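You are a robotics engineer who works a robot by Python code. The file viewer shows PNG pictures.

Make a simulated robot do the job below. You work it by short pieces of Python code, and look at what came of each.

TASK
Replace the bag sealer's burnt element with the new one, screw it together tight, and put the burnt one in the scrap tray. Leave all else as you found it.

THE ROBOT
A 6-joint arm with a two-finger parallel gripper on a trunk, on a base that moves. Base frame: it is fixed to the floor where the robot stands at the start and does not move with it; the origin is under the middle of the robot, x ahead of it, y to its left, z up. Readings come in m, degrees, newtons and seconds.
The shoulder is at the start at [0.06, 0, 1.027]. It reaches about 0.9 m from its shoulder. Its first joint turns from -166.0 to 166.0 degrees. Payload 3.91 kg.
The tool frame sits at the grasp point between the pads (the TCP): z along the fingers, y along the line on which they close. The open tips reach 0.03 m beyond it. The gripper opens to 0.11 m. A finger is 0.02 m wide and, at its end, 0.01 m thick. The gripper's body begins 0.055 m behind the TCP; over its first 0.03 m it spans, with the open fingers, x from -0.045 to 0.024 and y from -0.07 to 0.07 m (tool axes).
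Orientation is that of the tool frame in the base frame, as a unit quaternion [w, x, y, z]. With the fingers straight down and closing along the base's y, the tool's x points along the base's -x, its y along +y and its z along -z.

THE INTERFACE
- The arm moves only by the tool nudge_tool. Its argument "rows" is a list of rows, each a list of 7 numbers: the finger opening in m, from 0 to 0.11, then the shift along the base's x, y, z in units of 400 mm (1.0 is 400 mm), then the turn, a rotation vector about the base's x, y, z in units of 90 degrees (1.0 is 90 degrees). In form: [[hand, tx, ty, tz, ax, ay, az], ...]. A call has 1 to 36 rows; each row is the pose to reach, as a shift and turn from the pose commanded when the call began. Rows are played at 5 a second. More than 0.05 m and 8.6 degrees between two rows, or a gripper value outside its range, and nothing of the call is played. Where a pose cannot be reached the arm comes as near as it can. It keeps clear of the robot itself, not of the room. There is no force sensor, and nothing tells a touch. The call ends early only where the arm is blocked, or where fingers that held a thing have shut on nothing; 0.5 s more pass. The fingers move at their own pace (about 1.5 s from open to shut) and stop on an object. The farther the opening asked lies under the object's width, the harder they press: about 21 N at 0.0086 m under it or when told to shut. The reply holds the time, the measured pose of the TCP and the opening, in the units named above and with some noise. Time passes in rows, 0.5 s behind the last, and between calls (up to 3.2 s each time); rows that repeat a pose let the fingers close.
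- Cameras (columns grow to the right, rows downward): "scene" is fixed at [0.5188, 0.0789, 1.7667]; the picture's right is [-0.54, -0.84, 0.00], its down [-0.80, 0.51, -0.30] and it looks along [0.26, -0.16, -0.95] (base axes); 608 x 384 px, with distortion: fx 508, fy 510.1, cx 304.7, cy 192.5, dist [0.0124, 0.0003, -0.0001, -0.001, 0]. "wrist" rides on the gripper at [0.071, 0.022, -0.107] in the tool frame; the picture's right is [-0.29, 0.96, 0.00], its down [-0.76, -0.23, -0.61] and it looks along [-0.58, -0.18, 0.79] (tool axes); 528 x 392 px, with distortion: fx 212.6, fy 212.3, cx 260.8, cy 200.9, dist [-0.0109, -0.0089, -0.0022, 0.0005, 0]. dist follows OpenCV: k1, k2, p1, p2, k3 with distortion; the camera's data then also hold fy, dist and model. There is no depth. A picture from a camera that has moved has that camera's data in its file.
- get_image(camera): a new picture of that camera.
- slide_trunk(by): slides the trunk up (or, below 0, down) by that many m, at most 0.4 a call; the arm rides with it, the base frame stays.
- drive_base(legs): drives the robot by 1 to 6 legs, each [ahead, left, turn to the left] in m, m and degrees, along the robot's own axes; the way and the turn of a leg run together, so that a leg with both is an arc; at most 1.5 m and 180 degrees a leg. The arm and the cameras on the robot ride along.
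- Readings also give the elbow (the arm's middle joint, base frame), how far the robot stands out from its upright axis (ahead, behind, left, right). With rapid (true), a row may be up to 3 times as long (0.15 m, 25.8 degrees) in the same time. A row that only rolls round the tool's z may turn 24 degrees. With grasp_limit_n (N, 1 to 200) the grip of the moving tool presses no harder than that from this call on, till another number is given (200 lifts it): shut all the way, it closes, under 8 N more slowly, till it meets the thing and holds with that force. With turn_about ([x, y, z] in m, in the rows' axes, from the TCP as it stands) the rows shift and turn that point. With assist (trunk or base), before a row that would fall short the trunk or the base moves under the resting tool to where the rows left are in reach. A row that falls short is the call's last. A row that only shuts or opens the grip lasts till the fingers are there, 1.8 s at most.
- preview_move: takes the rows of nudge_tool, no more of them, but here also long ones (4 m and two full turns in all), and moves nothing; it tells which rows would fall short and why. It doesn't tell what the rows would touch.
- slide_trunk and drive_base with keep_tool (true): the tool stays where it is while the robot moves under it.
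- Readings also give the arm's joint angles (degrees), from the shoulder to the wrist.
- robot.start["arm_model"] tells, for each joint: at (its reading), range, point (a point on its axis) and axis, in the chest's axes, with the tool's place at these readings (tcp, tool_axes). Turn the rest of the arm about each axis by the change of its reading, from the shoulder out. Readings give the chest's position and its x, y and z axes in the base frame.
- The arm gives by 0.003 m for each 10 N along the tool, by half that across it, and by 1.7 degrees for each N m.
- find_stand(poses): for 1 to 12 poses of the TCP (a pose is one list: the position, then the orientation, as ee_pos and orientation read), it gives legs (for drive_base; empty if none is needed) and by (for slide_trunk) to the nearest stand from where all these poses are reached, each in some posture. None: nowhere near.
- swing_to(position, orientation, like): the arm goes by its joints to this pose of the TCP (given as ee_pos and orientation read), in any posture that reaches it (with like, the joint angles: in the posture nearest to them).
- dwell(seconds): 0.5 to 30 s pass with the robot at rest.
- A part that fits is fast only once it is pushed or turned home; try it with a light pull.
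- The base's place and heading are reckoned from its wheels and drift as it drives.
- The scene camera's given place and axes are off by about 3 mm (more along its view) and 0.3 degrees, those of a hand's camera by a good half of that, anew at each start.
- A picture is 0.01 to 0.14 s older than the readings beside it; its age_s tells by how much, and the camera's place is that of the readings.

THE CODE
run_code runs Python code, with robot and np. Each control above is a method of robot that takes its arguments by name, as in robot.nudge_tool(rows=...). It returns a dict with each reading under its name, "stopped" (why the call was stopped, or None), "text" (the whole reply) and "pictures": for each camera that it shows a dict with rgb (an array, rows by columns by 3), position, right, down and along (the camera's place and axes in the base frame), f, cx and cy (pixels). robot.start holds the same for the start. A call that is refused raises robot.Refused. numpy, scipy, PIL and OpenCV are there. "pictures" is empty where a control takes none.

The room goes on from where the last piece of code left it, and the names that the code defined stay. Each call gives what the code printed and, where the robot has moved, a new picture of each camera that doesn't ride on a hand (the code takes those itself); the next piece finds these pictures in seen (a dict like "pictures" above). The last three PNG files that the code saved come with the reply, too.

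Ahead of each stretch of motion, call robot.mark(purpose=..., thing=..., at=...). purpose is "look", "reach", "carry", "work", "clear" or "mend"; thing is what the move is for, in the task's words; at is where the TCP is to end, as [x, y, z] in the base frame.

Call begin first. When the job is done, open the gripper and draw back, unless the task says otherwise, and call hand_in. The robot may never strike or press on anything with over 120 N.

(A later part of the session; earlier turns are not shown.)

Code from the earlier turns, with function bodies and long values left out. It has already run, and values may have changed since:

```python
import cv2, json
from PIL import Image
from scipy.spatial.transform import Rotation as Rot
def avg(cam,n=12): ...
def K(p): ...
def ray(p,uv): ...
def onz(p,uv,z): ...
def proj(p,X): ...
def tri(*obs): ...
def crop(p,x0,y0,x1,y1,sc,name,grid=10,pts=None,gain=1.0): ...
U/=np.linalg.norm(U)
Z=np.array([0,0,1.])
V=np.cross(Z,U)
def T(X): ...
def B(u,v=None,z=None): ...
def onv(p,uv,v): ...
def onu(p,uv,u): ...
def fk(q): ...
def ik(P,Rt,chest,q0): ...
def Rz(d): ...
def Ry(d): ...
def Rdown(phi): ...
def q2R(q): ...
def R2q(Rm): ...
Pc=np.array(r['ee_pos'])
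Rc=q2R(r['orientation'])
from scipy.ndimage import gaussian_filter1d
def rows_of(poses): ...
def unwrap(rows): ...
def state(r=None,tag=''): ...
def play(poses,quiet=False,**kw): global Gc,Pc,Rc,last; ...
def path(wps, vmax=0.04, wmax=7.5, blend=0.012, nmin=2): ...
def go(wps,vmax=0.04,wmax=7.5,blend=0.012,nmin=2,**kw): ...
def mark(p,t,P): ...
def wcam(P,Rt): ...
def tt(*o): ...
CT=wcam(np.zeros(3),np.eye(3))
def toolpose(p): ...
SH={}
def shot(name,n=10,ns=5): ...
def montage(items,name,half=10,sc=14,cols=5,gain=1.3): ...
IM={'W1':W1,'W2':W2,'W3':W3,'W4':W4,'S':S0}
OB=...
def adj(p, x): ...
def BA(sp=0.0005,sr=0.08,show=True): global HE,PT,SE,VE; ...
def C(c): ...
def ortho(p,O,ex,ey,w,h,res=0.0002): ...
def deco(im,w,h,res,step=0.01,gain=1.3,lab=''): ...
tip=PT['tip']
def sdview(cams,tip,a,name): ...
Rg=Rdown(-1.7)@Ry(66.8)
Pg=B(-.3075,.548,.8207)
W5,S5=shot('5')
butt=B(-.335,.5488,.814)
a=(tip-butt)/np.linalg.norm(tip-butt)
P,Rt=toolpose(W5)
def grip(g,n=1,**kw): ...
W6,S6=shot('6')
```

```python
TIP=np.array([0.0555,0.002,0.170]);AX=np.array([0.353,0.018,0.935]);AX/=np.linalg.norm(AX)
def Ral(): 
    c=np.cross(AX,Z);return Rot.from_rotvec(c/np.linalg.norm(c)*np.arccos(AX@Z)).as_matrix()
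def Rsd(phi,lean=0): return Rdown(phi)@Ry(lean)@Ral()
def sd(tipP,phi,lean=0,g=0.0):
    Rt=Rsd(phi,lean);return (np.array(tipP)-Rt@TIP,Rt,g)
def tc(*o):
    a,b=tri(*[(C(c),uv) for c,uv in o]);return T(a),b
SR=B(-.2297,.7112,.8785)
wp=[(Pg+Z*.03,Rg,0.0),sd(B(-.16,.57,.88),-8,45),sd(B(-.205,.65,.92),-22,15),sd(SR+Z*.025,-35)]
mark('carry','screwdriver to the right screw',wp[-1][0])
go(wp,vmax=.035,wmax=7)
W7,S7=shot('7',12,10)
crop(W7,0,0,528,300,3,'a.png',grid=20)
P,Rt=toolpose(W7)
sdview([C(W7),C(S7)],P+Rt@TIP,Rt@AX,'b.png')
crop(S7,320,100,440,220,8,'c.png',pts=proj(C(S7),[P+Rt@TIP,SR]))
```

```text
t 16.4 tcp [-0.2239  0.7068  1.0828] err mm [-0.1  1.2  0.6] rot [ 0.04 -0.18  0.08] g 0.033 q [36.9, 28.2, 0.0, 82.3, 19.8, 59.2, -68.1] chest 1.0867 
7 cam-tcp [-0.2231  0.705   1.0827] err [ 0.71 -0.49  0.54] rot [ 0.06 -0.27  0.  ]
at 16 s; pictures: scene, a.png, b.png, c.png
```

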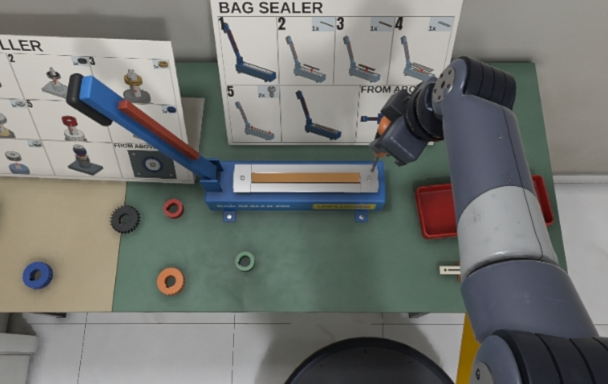

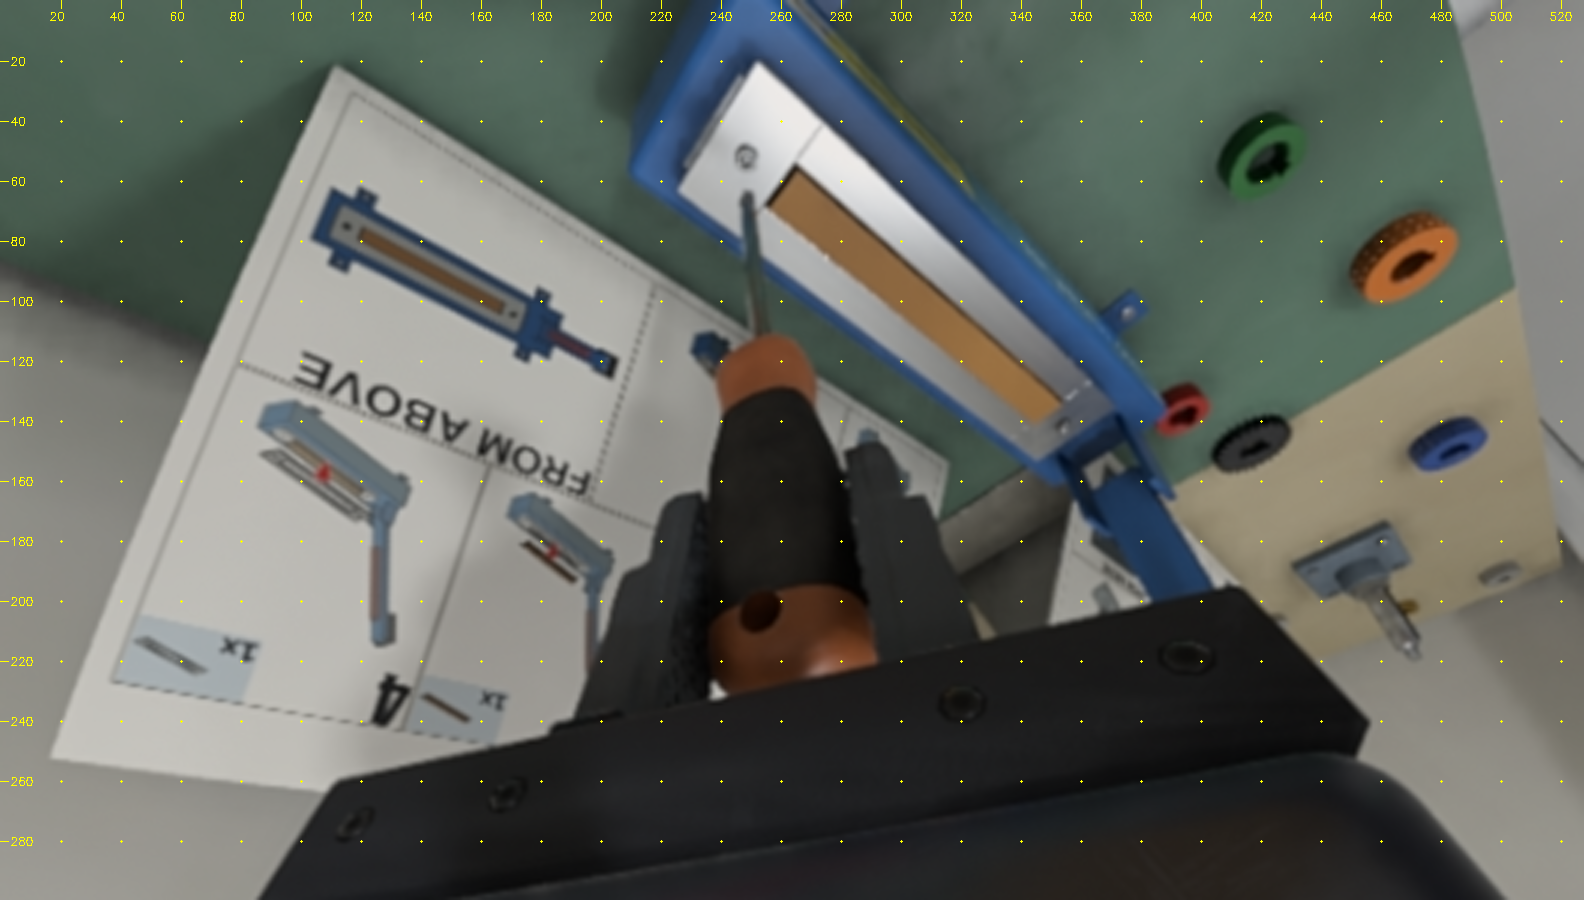

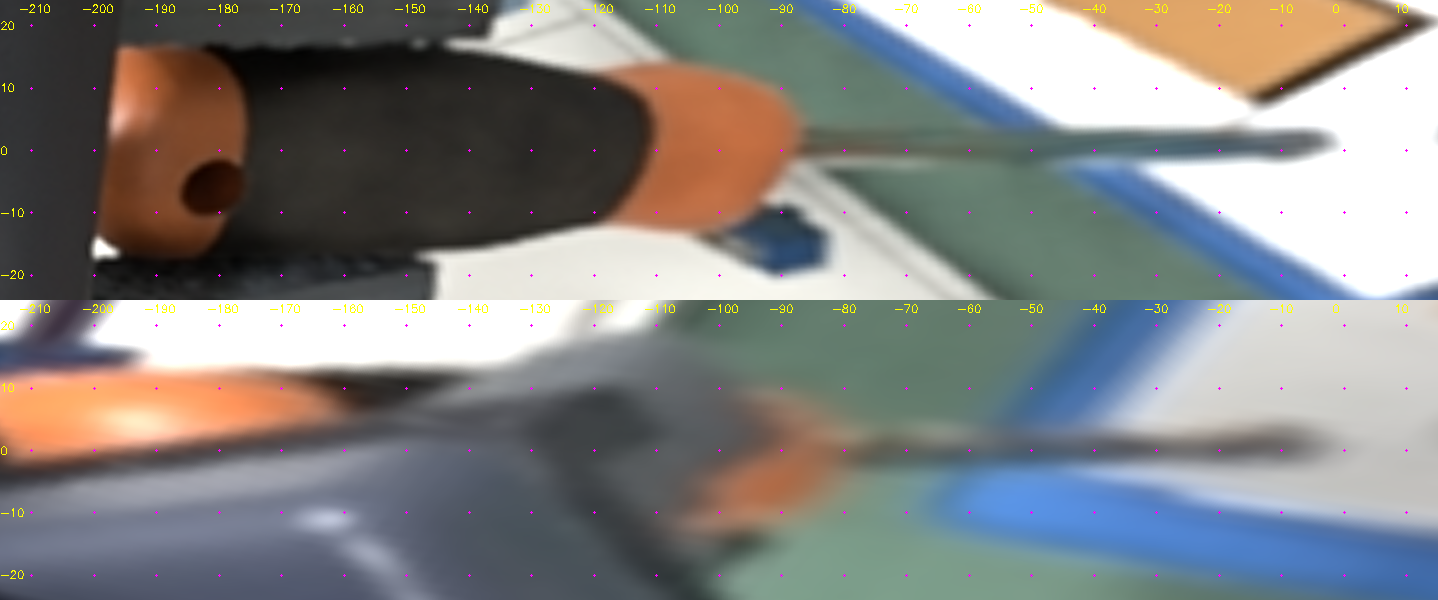

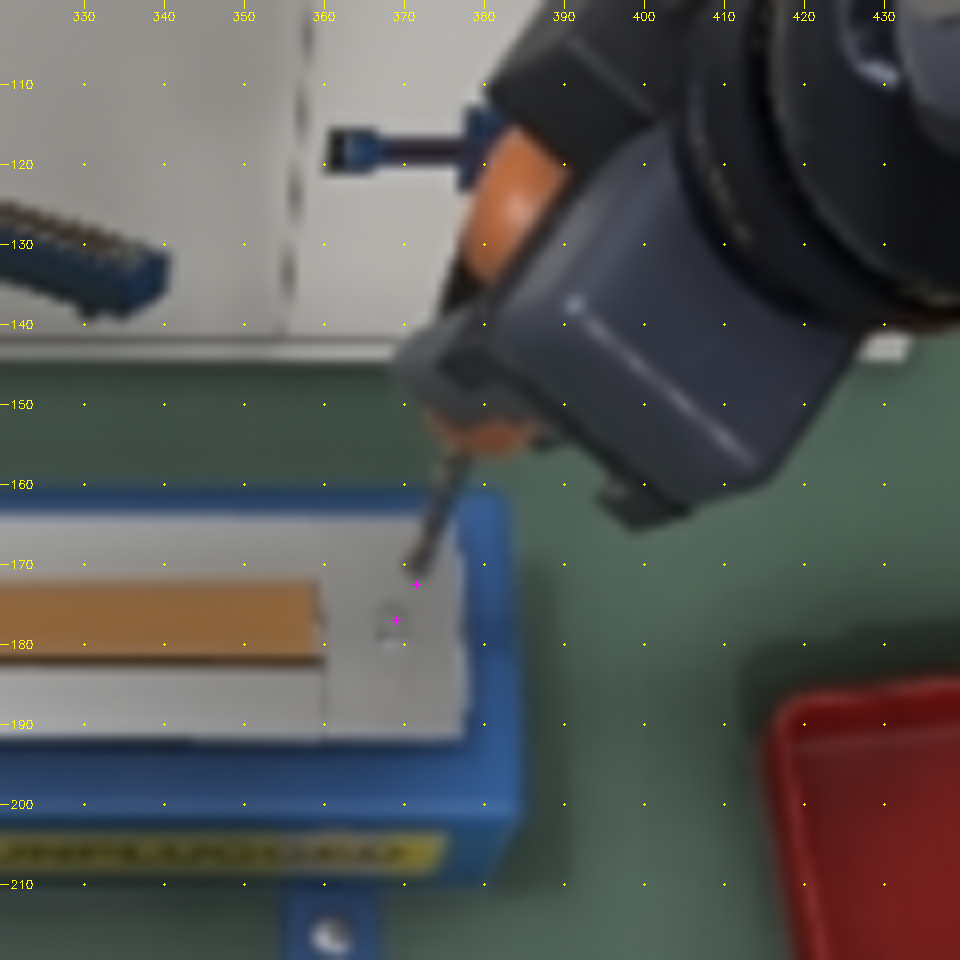

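```python
IM['W5']=W5;IM['W7']=W7
new={'W7':{'frFR':(252.3,19.7),'frBR':(225,62.7),'boltL':(375.7,103.7)},
'W5':{'frFR':(48,97.7),'lab1':(97.3,119.5),'lab2':(127.7,146),'lab3':(98.3,274.3),'lab4':(45.3,264.3),'boltR':(144.5,169),'f1':(157.3,158.3),'f2':(155.5,178.3),'tip':(246.8,63.8),'hole':(256.3,203.2),'elL':(232.7,36.7)}}
it=[]
for c in new:
    for k,uv in new[c].items(): OB[k][c]=uv;it.append((k+c,IM[c],uv))
it+=[('tipW7',W7,(248.7,63.3)),('tipS7',S7,(371.2,172)),('tipW6',W6,(248.7,63.3))]
montage(it,'a.png',cols=6,half=9)
BA()
def top(p,c,z,hw=.02,res=.0001,step=.005,lab='',norm=True,hh=None):
    hh=hh or hw;w=(-hw,hw);h=(-hh,hh);im=ortho(p,B(c[0],c[1],z),U,V,w,h,res)
    if norm:
        lo,hi=np.percentile(im,.2),np.percentile(im,99.8);im=(im-lo)/(hi-lo+1e-6)*255
    return deco(im,w,h,res,step,1.0 if norm else 1.3,lab)
def save(rows,name): Image.fromarray(np.vstack([np.hstack(r) for r in rows])).save(name)
save([[top(C(c),(-.2298,.7112),.8785,.012,.00008,lab=c) for c in ('W2','W3','W4','W7','S')],[top(C(c),(-.467,.7112),.8785,.012,.00008,lab=c) for c in ('W2','W3','W4','W7','S')]],'b.png')
```

```text
W1 rms 0.24 []
W2 rms 0.16 []
W3 rms 0.28 []
W4 rms 0.28 []
W5 rms 0.2 []
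W7 rms 0.2 []
S rms 0.12 []
fing [[0.1, -0.6], [0.6, 0.3], [-0.4, -0.3], [0.7, -0.9], [1.0, 0.1], [-1.1, 0.8], [-0.4, 0.3]]
HE [-0.48 -0.18  0.43  0.05  0.14 -0.01] SE [-1.99 -0.38 -0.4   0.04 -0.14 -0.09]
W1 [ 0.3   0.19 -0.16 -0.02  0.05  0.04]
W2 [ 0.42 -0.44 -0.06  0.07  0.01 -0.03]
W3 [-0.35 -0.77 -0.38  0.03 -0.02  0.  ]
W4 [ 0.06  0.32  0.48 -0.06  0.04  0.12]
W5 [-0.19  0.41 -0.28  0.02 -0.05 -0.11]
W7 [-0.47  0.25 -0.16 -0.03 -0.02 -0.02]
tip [-0.1304  0.5429  0.8047]
hole [-0.3203  0.5505  0.8298]
elL [-0.0863  0.5506  0.8167]
elR [0.0892 0.5501 0.8181]
boltR [-0.2379  0.6562  0.8034]
boltL [-0.4979  0.6561  0.8019]
f1 [-0.2261  0.6465  0.8004]
f2 [-0.2491  0.6467  0.7994]
frFR [-0.2152  0.6836  0.8758]
frBR [-0.2146  0.7375  0.8759]
frFL [-0.4816  0.6838  0.8747]
lab1 [-0.2145  0.6688  0.8476]
lab2 [-0.2145  0.6684  0.8156]
lab3 [-0.3339  0.6689  0.8146]
lab4 [-0.335   0.6674  0.8484]
at 16 s; pictures: a.png, b.png
```

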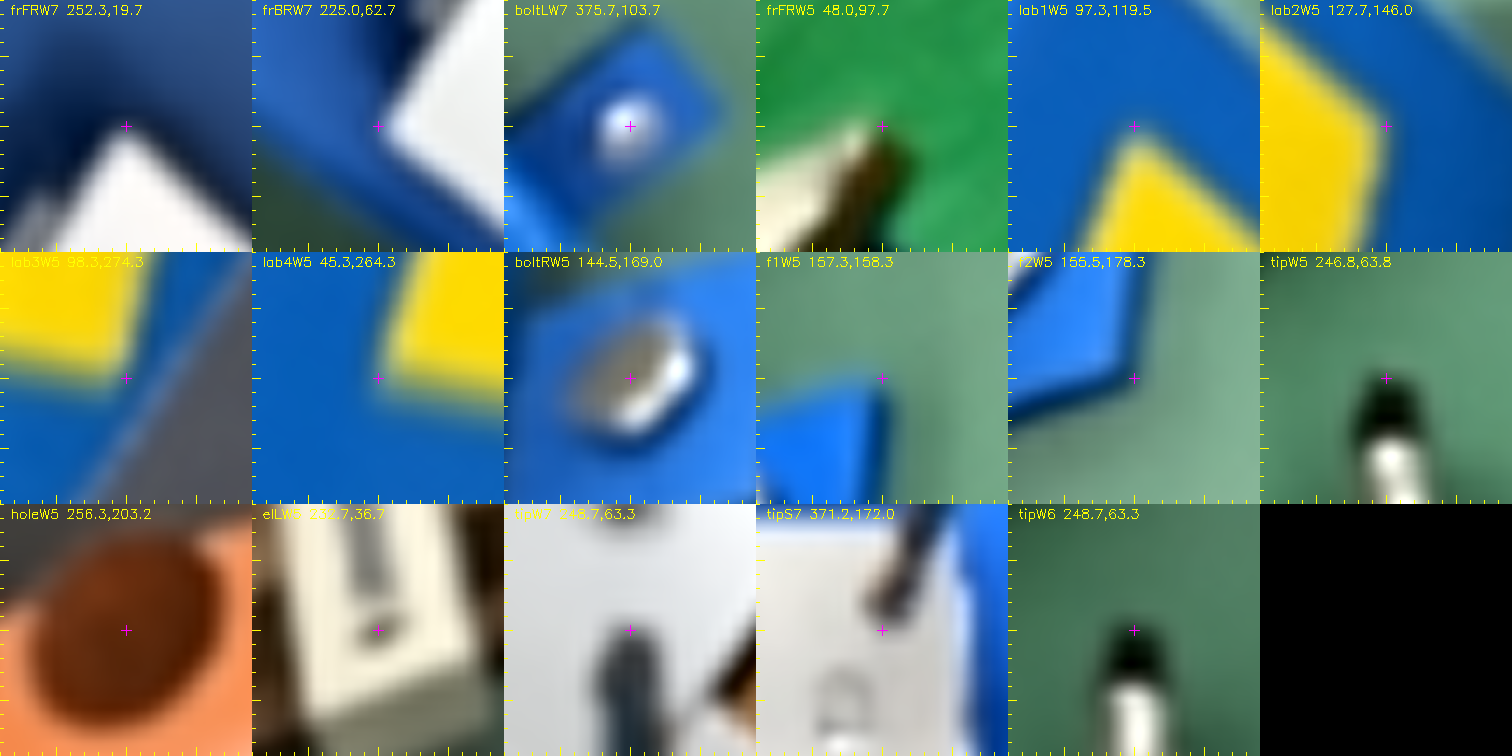

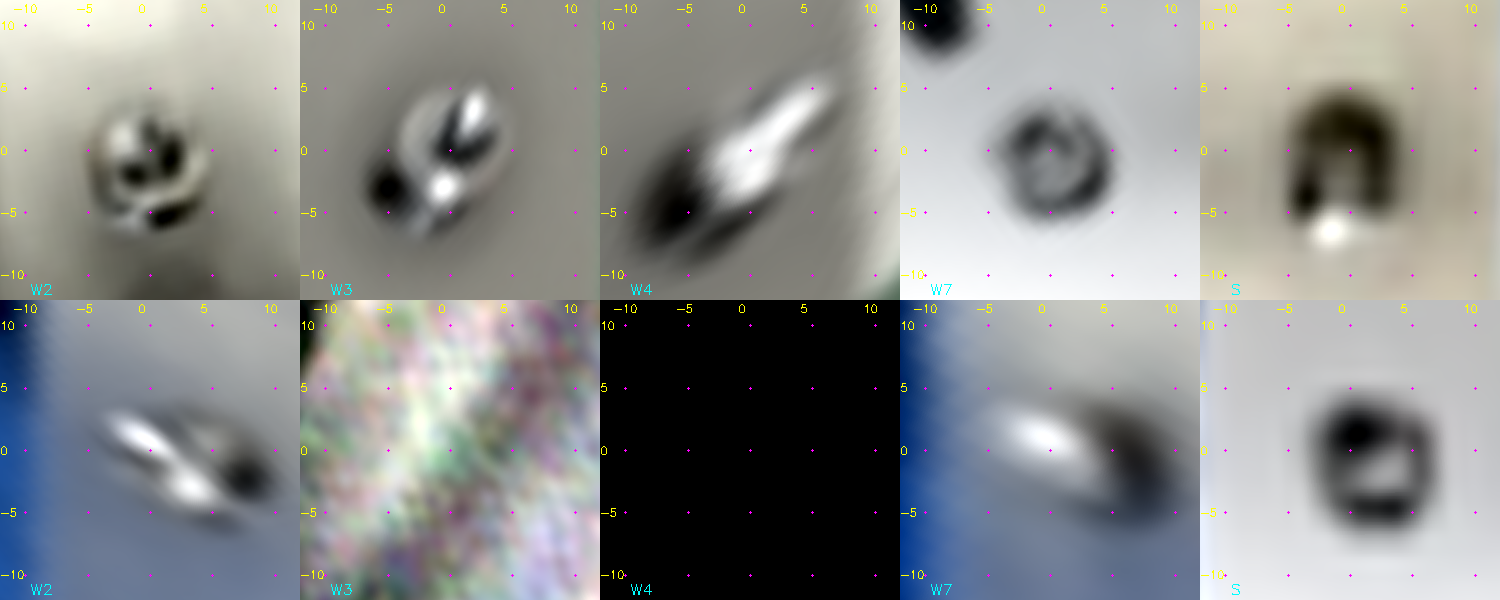

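```python
rng=np.linalg.norm(PT['tip']-C('W5')['position'])+0.0003
CTa=adj(CT,HE)
o,d=ray(CTa,(248.9,63.1));TIP=o+d*rng;print('TIP',TIP,rng)
# handle axis point (butt) in tool, from before the closing, shifted as seen
c5=C('W5');Rw5=np.array([c5['right'],c5['down'],c5['along']]);RwT=np.array([CTa['right'],CTa['down'],CTa['along']])
bt=CTa['position']+RwT.T@(Rw5@(B(-.335,.5488,.8142)-c5['position']))+np.array([0,-.0023,0])
AX=(TIP-bt)/np.linalg.norm(TIP-bt);print('AX',AX,bt)
o,d=ray(C('W7'),(248.9,63.1));print('tip now',T(o+d*rng),'scene',proj(C('S'),o+d*rng))
SR=B(-.2298,.7106,.879);SL=B(-.4655,.7106,.8785)
def turn(S,p0,p1,z0,z1,step=8.0,ease=2.5,off=None):
    n=int(np.ceil(abs(p1-p0)/step+ease-1))
    while True:
        w=np.minimum(1,np.minimum(np.arange(n)+1,n-np.arange(n))/ease)
        if abs(p1-p0)*w.max()/w.sum()<=step: break
        n+=1
    f=np.cumsum(w)/w.sum()
    return [sd(S+Z*(z0+(z1-z0)*a)+(off(p0+(p1-p0)*a) if off else 0),p0+(p1-p0)*a) for a in f]
ps=turn(SR,-35,-215,.025,.006,step=20)
print(robot.preview_move(rows=unwrap(rows_of(ps)))['text'])
mark('carry','screwdriver to the right screw',ps[-1][0])
play(ps,rapid=True)
W8,S8=shot('8',12,10)
crop(W8,0,0,528,300,3,'a.png',grid=20)
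def tipview(w,S,name='b.png',s=None):
    P,Rt=toolpose(w);tp=P+Rt@TIP
    print('tip-screw mm',(T(tp-S)*1000).round(2))
    crop(w,215,30,285,90,14,name,pts=proj(C(w),[S,tp,PT['frFR'],PT['frBR']]))
    if s is not None:
        u,v=proj(C(s),S)[0].astype(int);crop(s,u-30,v-35,u+30,v+20,14,'c.png',pts=proj(C(s),[S,tp]))
tipview(W8,SR,s=S8)
```

```text
TIP [0.0546 0.0034 0.1709] 0.2782322496626985
AX [0.3494 0.0245 0.9366] [-0.0171 -0.0017 -0.0215]
tip now [-0.2295  0.7109  0.9038] scene [[370.6836 172.296 ]]
every row is in reach
 t 19.0 tcp [-0.2363  0.7183  1.0645] err mm [-0.1  1.9  0.3] rot [-0.22 -0.17 -0.25] g 0.033 q [23.3, 45.3, 0.0, 57.9, -13.5, 92.5, 135.9] chest 1.0867 
8 cam-tcp [-0.2358  0.7179  1.0639] err [ 0.41  1.56 -0.35] rot [-0.28 -0.26 -0.26]
tip-screw mm [1.2  0.65 5.71]
at 19 s; pictures: scene, a.png, b.png, c.png
```

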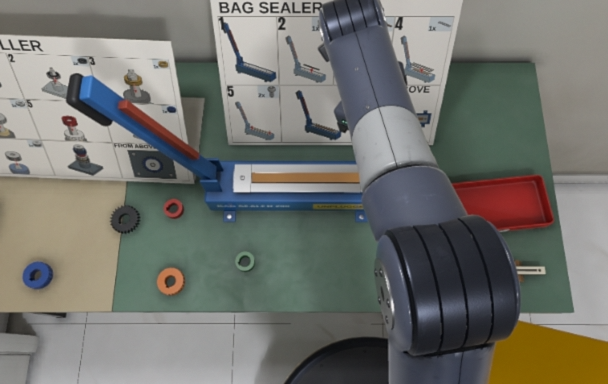

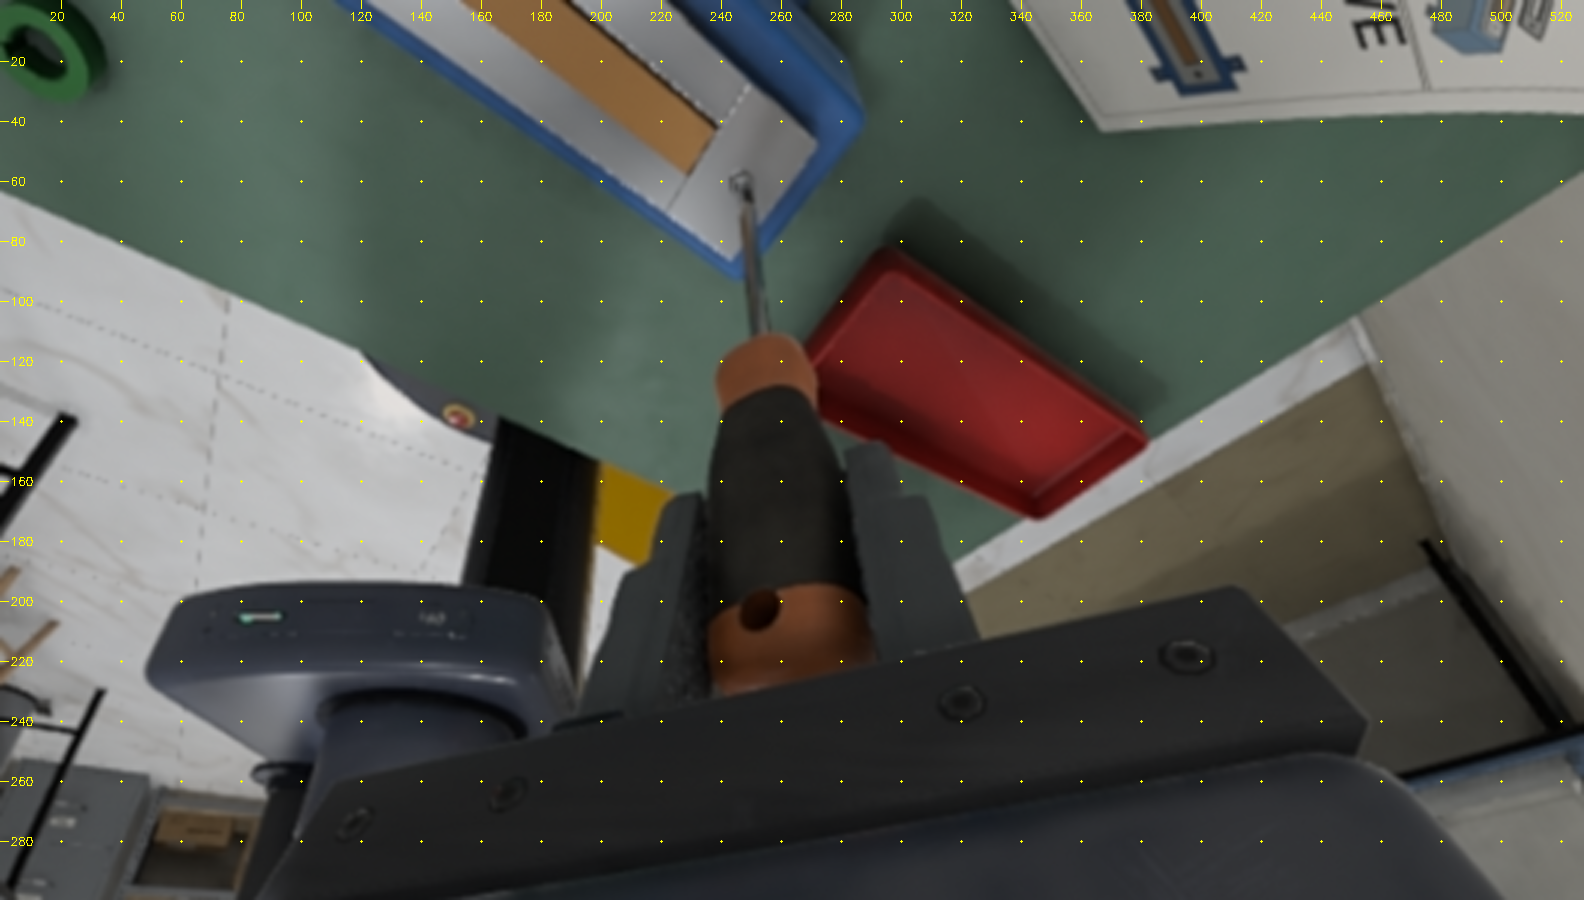

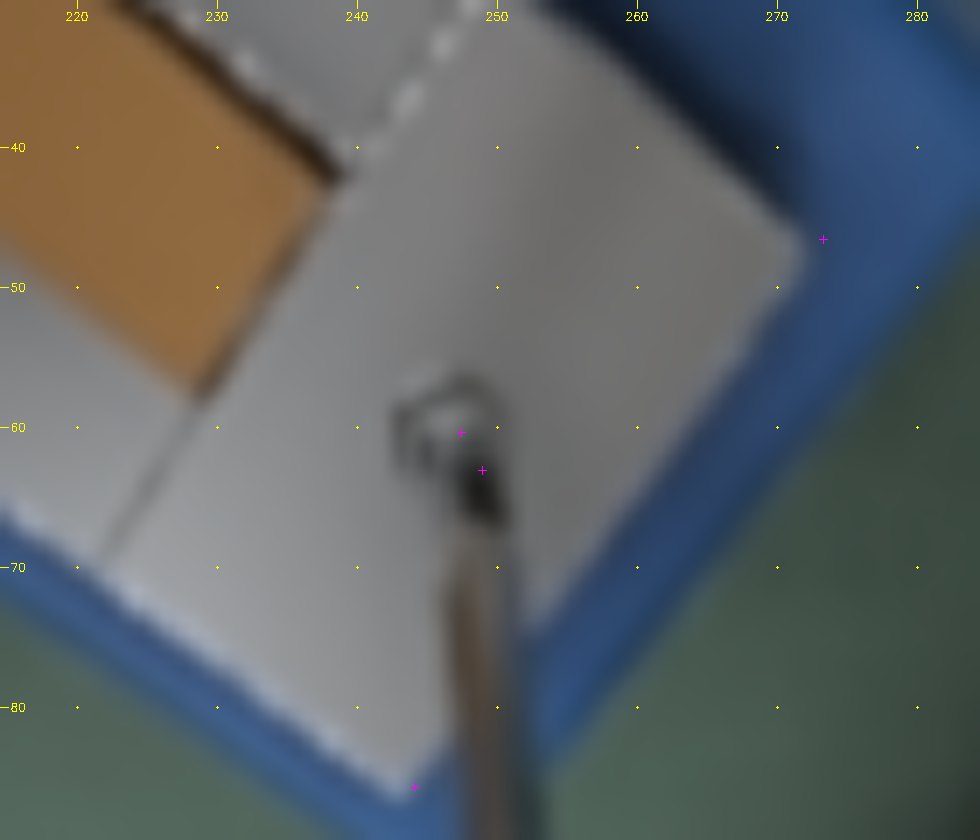

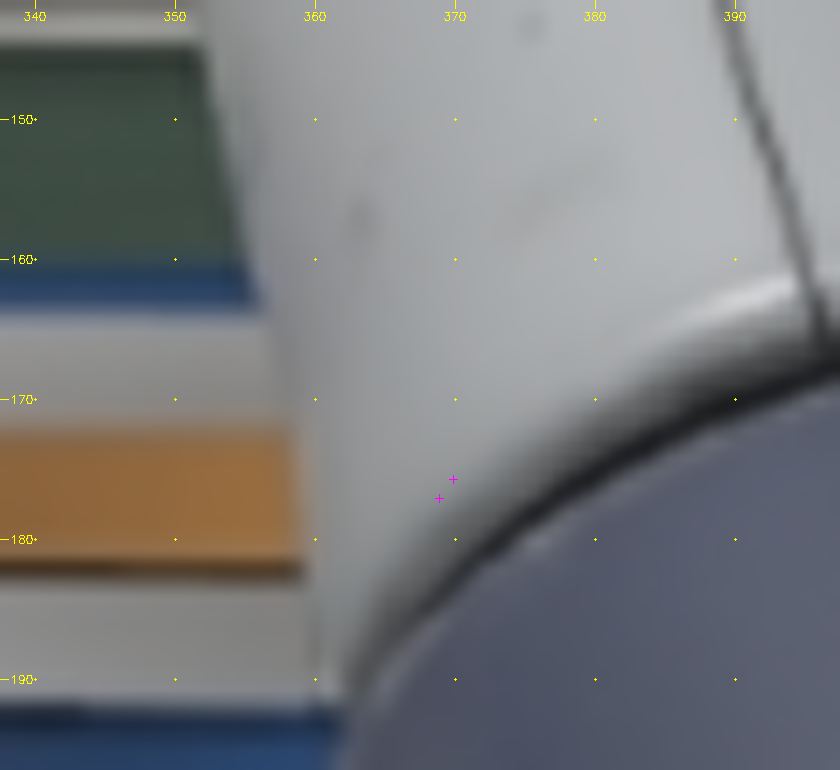

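```python
ZF=.8757
def edge(p,axis,pos,span,z=ZF,hw=.004,res=.0001):
    # sub-pixel place of an edge at u=pos (axis 0) or v=pos (axis 1)
    ex,ey=(U,V) if axis==0 else (V,U)
    im=ortho(p,Z*z,ex,ey,(pos-hw,pos+hw),span,res).mean(0)
    g=np.linalg.norm(np.gradient(gaussian_filter1d(im,2,axis=0),axis=0),axis=1)
    i=np.argmax(g);w=np.clip(g-0.6*g[i],0,None);w[np.abs(np.arange(len(g))-i)>14]=0
    return pos-hw+res*(w*np.arange(len(g))).sum()/w.sum()
def edgesR(p): return np.array([edge(p,0,-.215,(.6855,.691)),edge(p,0,-.215,(.730,.7355)),edge(p,1,.6838,(-.243,-.22)),edge(p,1,.7375,(-.243,-.22))])
for n,p in [('W1',C('W1')),('W2',C('W2')),('W3',C('W3')),('W7',C('W7')),('W8',C(W8)),('S',C('S'))]: print(n,edgesR(p))
save([[top(C(c),(-.2298,.7106),ZF,.035,.0001,step=.01) for c in ('W7',W8)]],'a.png')
def inhand(ws,name='b.png'):
    cs=[]
    for w in ws:
        p=dict(CTa);p['rgb']=w['rgb'];cs.append(p)
    sdview(cs,TIP,AX,name)
inhand([W6,W7,W8])
```

```text
W1 [-0.215  -0.215   0.6831  0.7382]
W2 [-0.2146 -0.2147  0.6832  0.7374]
W3 [-0.2148 -0.2116  0.6836  0.7381]
W7 [-0.2152 -0.2151  0.6837  0.7378]
W8 [-0.2153 -0.2144  0.6819  0.7367]
S [-0.2145 -0.2143  0.683   0.7377]
at 19 s; pictures: a.png, b.png
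```

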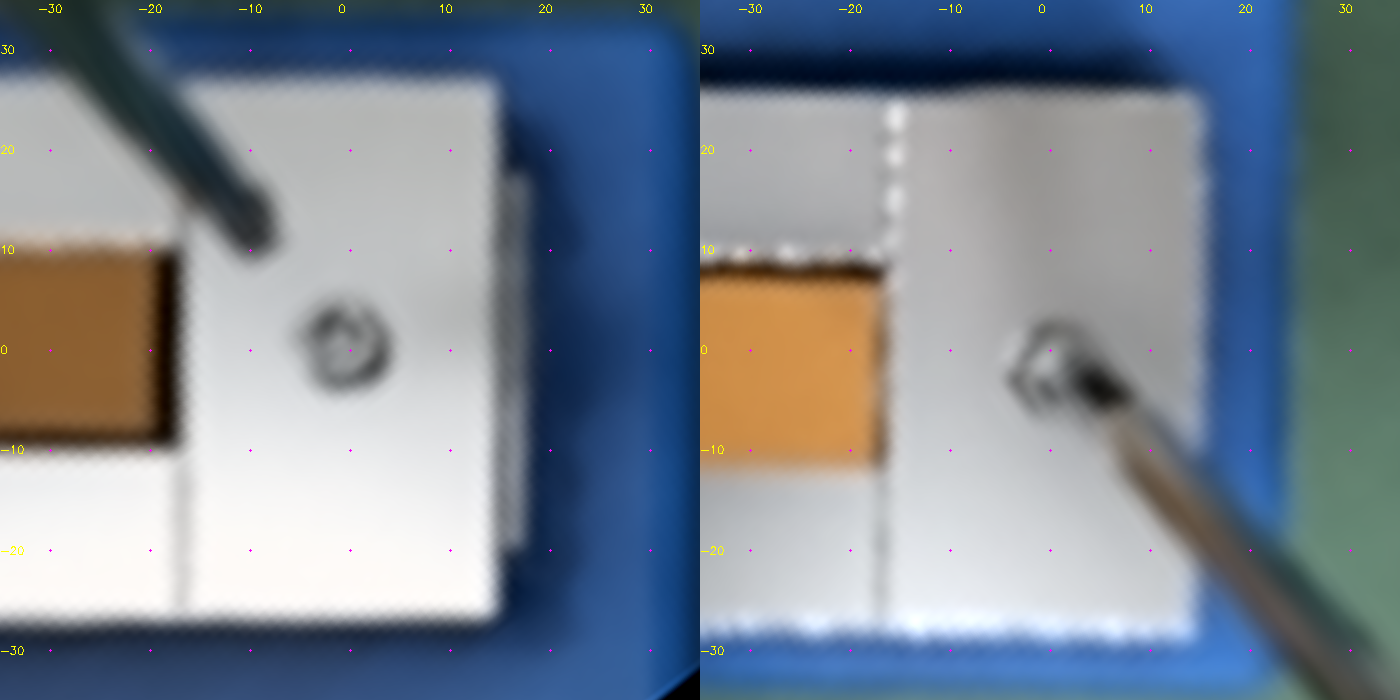

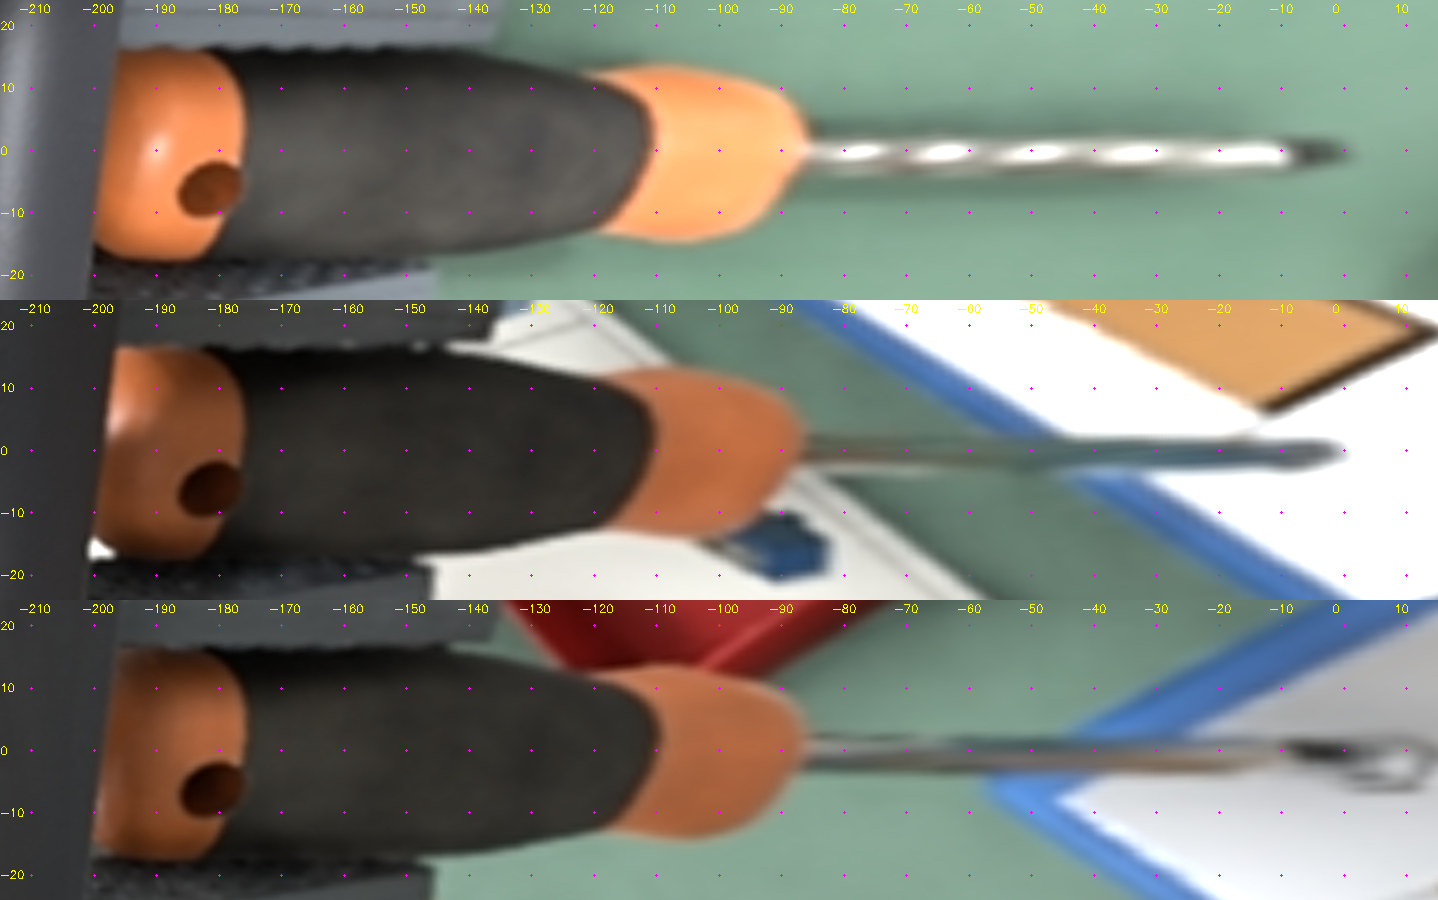

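```python
TIP=TIP+np.array([0,-.0004,0])
OFF=B(-.0006,-.0016,0)
mark('work','right screw',sd(SR+OFF-Z*.003,-215)[0])
go([sd(SR+OFF+Z*.003,-215),sd(SR+OFF-Z*.003,-215)],vmax=.003,blend=0)
W9,_=shot('9',12,0)
tipview(W9,SR,'c.png');print(edgesR(C(W9)))
save([[top(C(c),(-.2298,.7106),ZF,.035,.0001,step=.01) for c in (W8,W9)]],'a.png');inhand([W8,W9])
```

```text
t 20.2 tcp [-0.2376  0.7159  1.0575] err mm [-1.1  0.8  2.3] rot [-0.08 -0.16 -0.12] g 0.0334 q [23.1, 45.4, 0.0, 59.3, -13.6, 91.1, 136.2] chest 1.0867 
9 cam-tcp [-0.2367  0.7156  1.0574] err [-0.2   0.55  2.19] rot [-0.19 -0.23 -0.04]
tip-screw mm [-0.09 -1.64 -0.76]
[-0.2164 -0.2156  0.6812  0.7363]
at 20 s; pictures: scene, c.png, a.png, b.png
```

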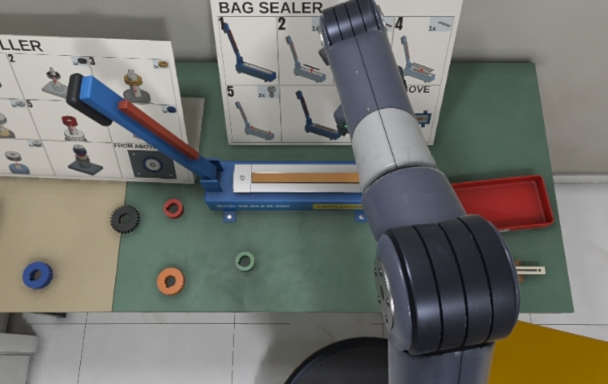

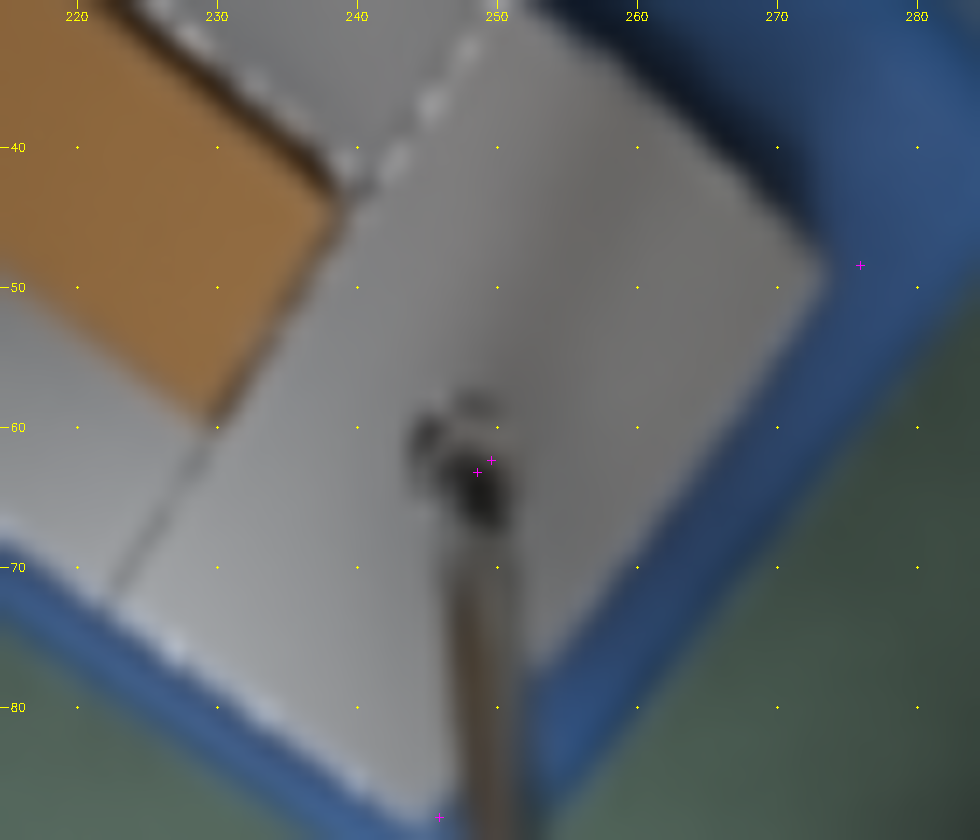

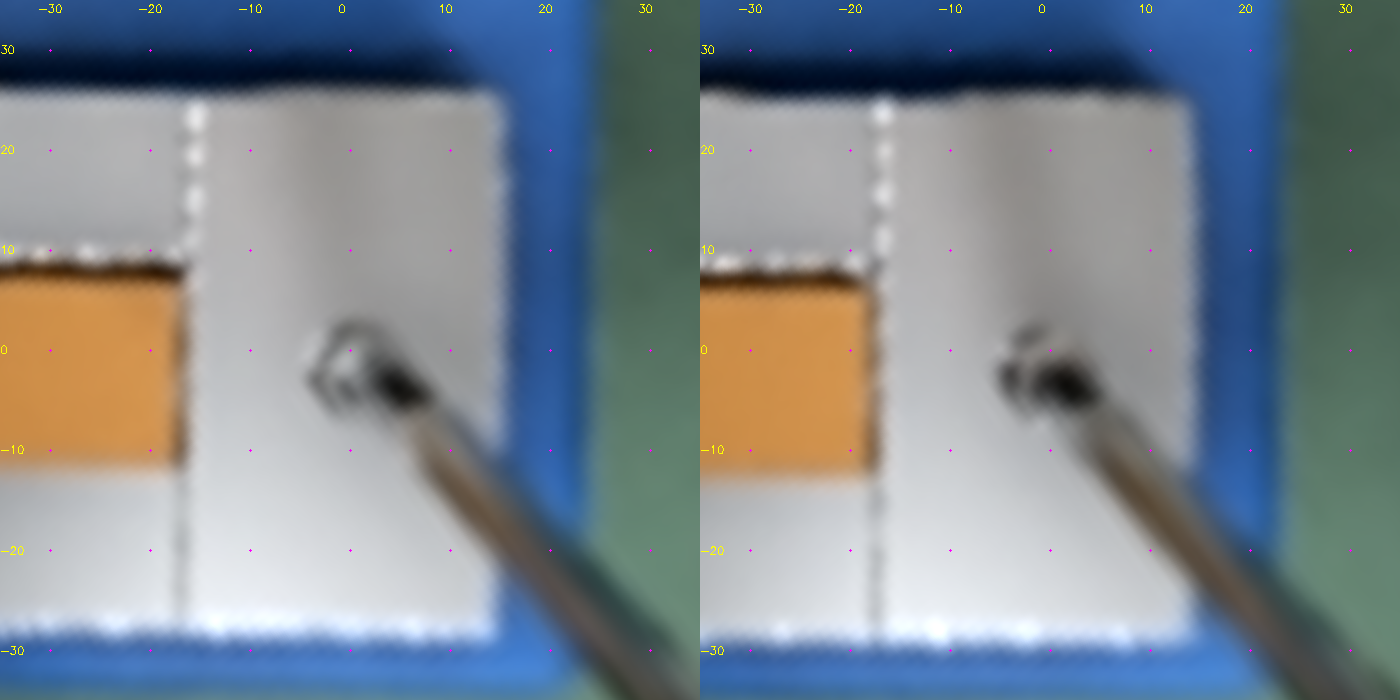

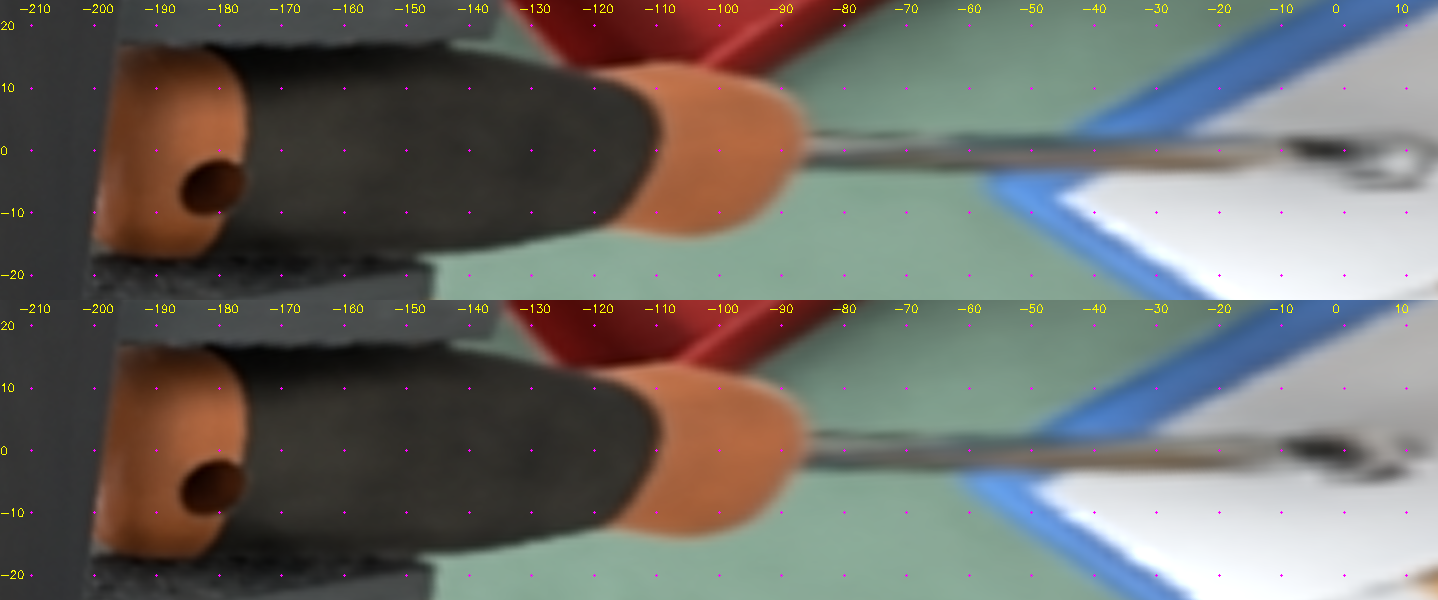

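```python
h=SH['7'];print('cmd tip at 7',T(h['Pc']+h['Rc']@TIP))
def relR(w):
    e=edgesR(C(w));P,Rt=toolpose(w);tp=T(P+Rt@TIP-SR)
    sh=np.array([e[:2].mean()+.2148,e[2:].mean()-.7105,0]);print('edges',e,'tip-screw',((tp-sh)*1000).round(1));return tp-sh
OFF=B(-.001,-.0012,0)
play(turn(SR+OFF,-215,-115,-.0035,-.004,step=8))
W10,_=shot('10',12,0)
tipview(W10,SR,'c.png');relR(W9);relR(W10)
save([[top(C(c),(-.2298,.7106),ZF,.035,.0001,step=.01) for c in (W9,W10)]],'a.png');inhand([W9,W10])
```

```text
cmd tip at 7 [-0.2312  0.7111  0.903 ]
 t 23.8 tcp [-0.2355  0.7038  1.0559] err mm [0.2 1.5 1.7] rot [ 0.21 -0.04  0.45] g 0.0334 q [23.5, 27.8, 0.0, 88.1, -16.5, 48.6, 42.9] chest 1.0867 
10 cam-tcp [-0.2346  0.7035  1.0576] err [1.1  1.19 3.38] rot [0.16 0.08 0.4 ]
tip-screw mm [-0.22  0.52 -0.6 ]
edges [-0.2164 -0.2156  0.6812  0.7363] tip-screw [ 1.1  0.1 -0.8]
edges [-0.2132 -0.2152  0.6841  0.7389] tip-screw [-0.8 -0.5 -0.6]
at 24 s; pictures: scene, c.png, a.png, b.png
```

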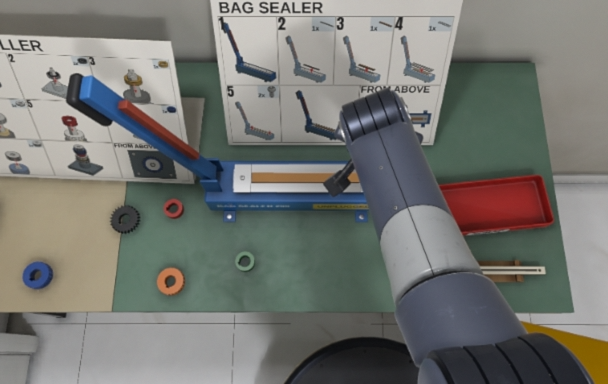

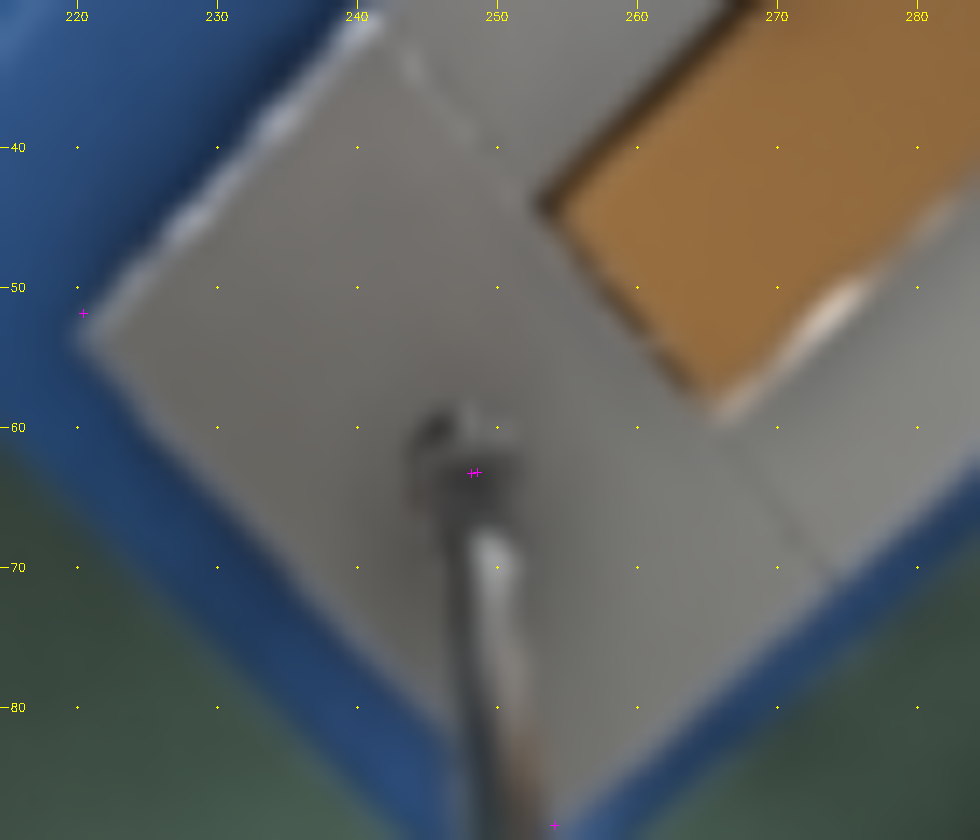

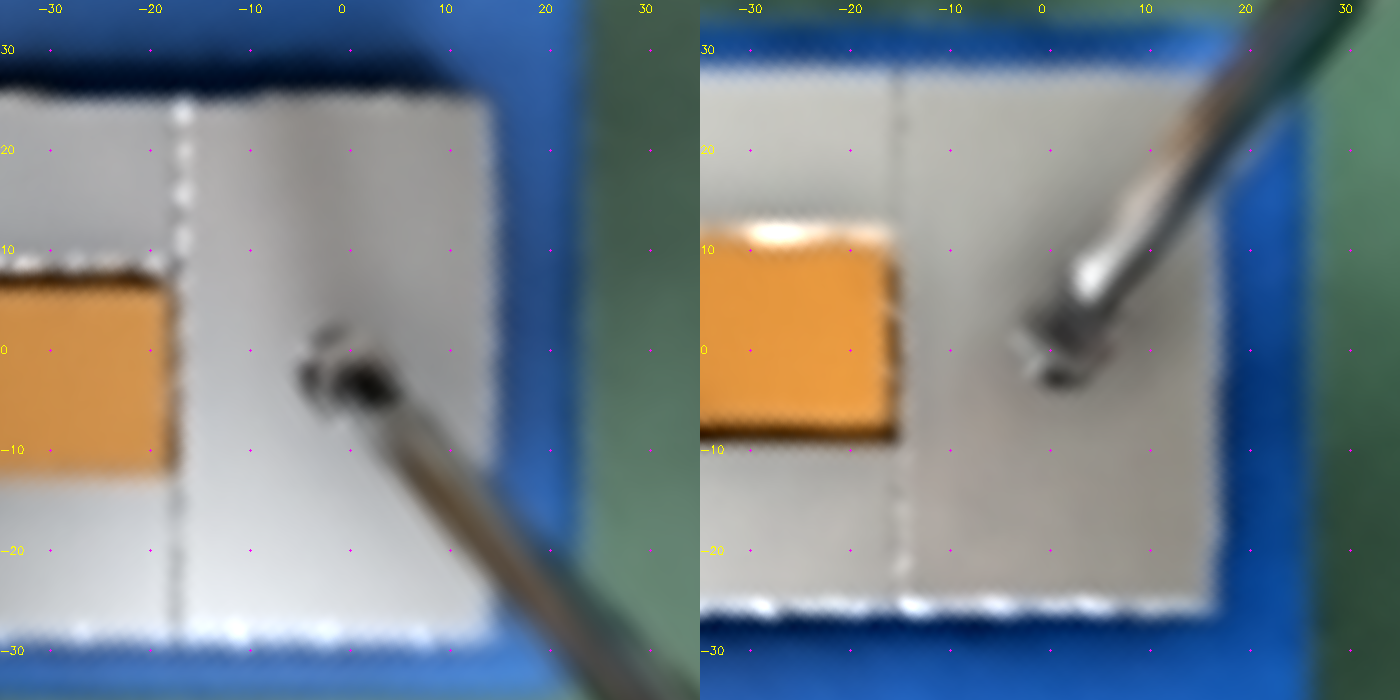

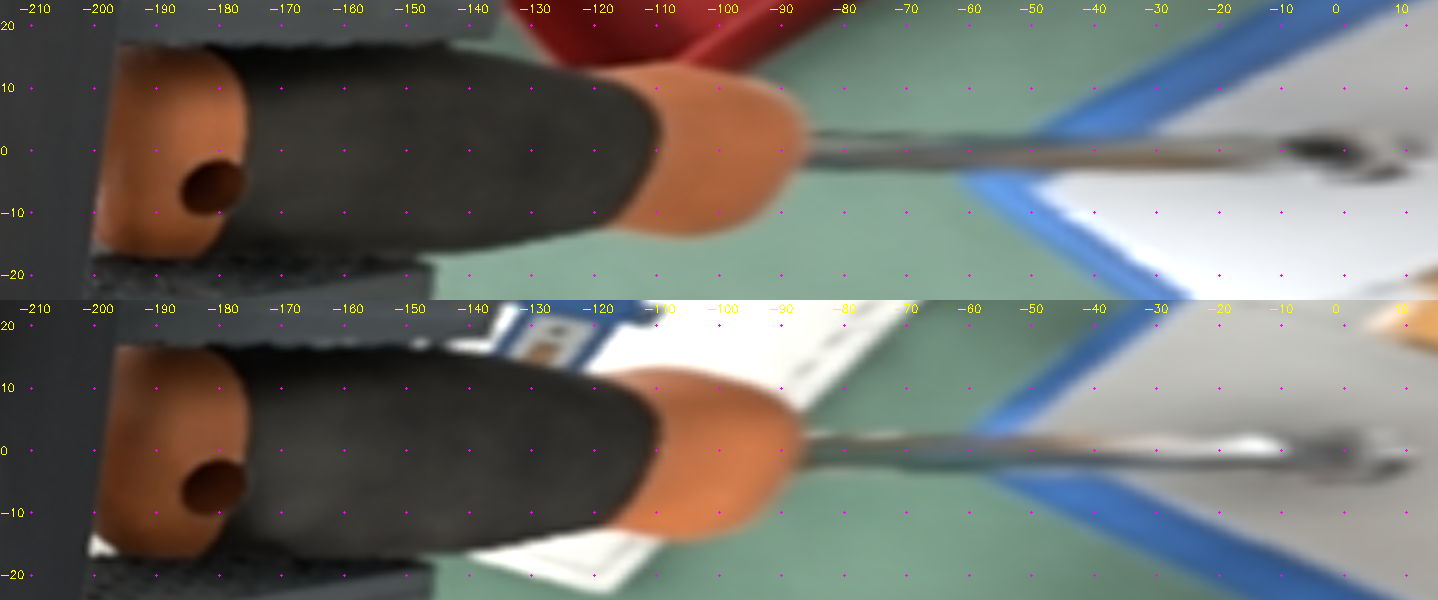

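```python
def offR(ph): return B(np.interp(ph,[-215,-115,-35,60],[-.001,-.001,-.0012,-.001]),np.interp(ph,[-215,-115,-35,60],[-.0015,-.0012,0,-.0005]),0)
play(turn(SR,-115,65,-.004,-.004,step=8.4,off=offR))
W11,S11=shot('11',12,8)
tipview(W11,SR,'b.png',s=S11);relR(W11)
save([[top(C(c),(-.2298,.7106),ZF,.035,.0001,step=.01) for c in (W10,W11)]],'a.png')
```

```text
t 28.8 tcp [-0.2253  0.7174  1.0575] err mm [0.6 0.2 3.3] rot [-0.48 -0.04  0.07] g 0.0334 q [33.7, 47.6, 0.0, 55.5, 9.5, 95.6, -156.7] chest 1.0867 
11 cam-tcp [-0.2259  0.7166  1.0562] err [-0.05 -0.6   1.93] rot [-0.54 -0.09  0.05]
tip-screw mm [-0.75 -2.78 -2.01]
edges [-0.2168 -0.2177  0.6823  0.7363] tip-screw [ 1.7 -1.6 -2. ]
at 29 s; pictures: scene, b.png, c.png, a.png
```

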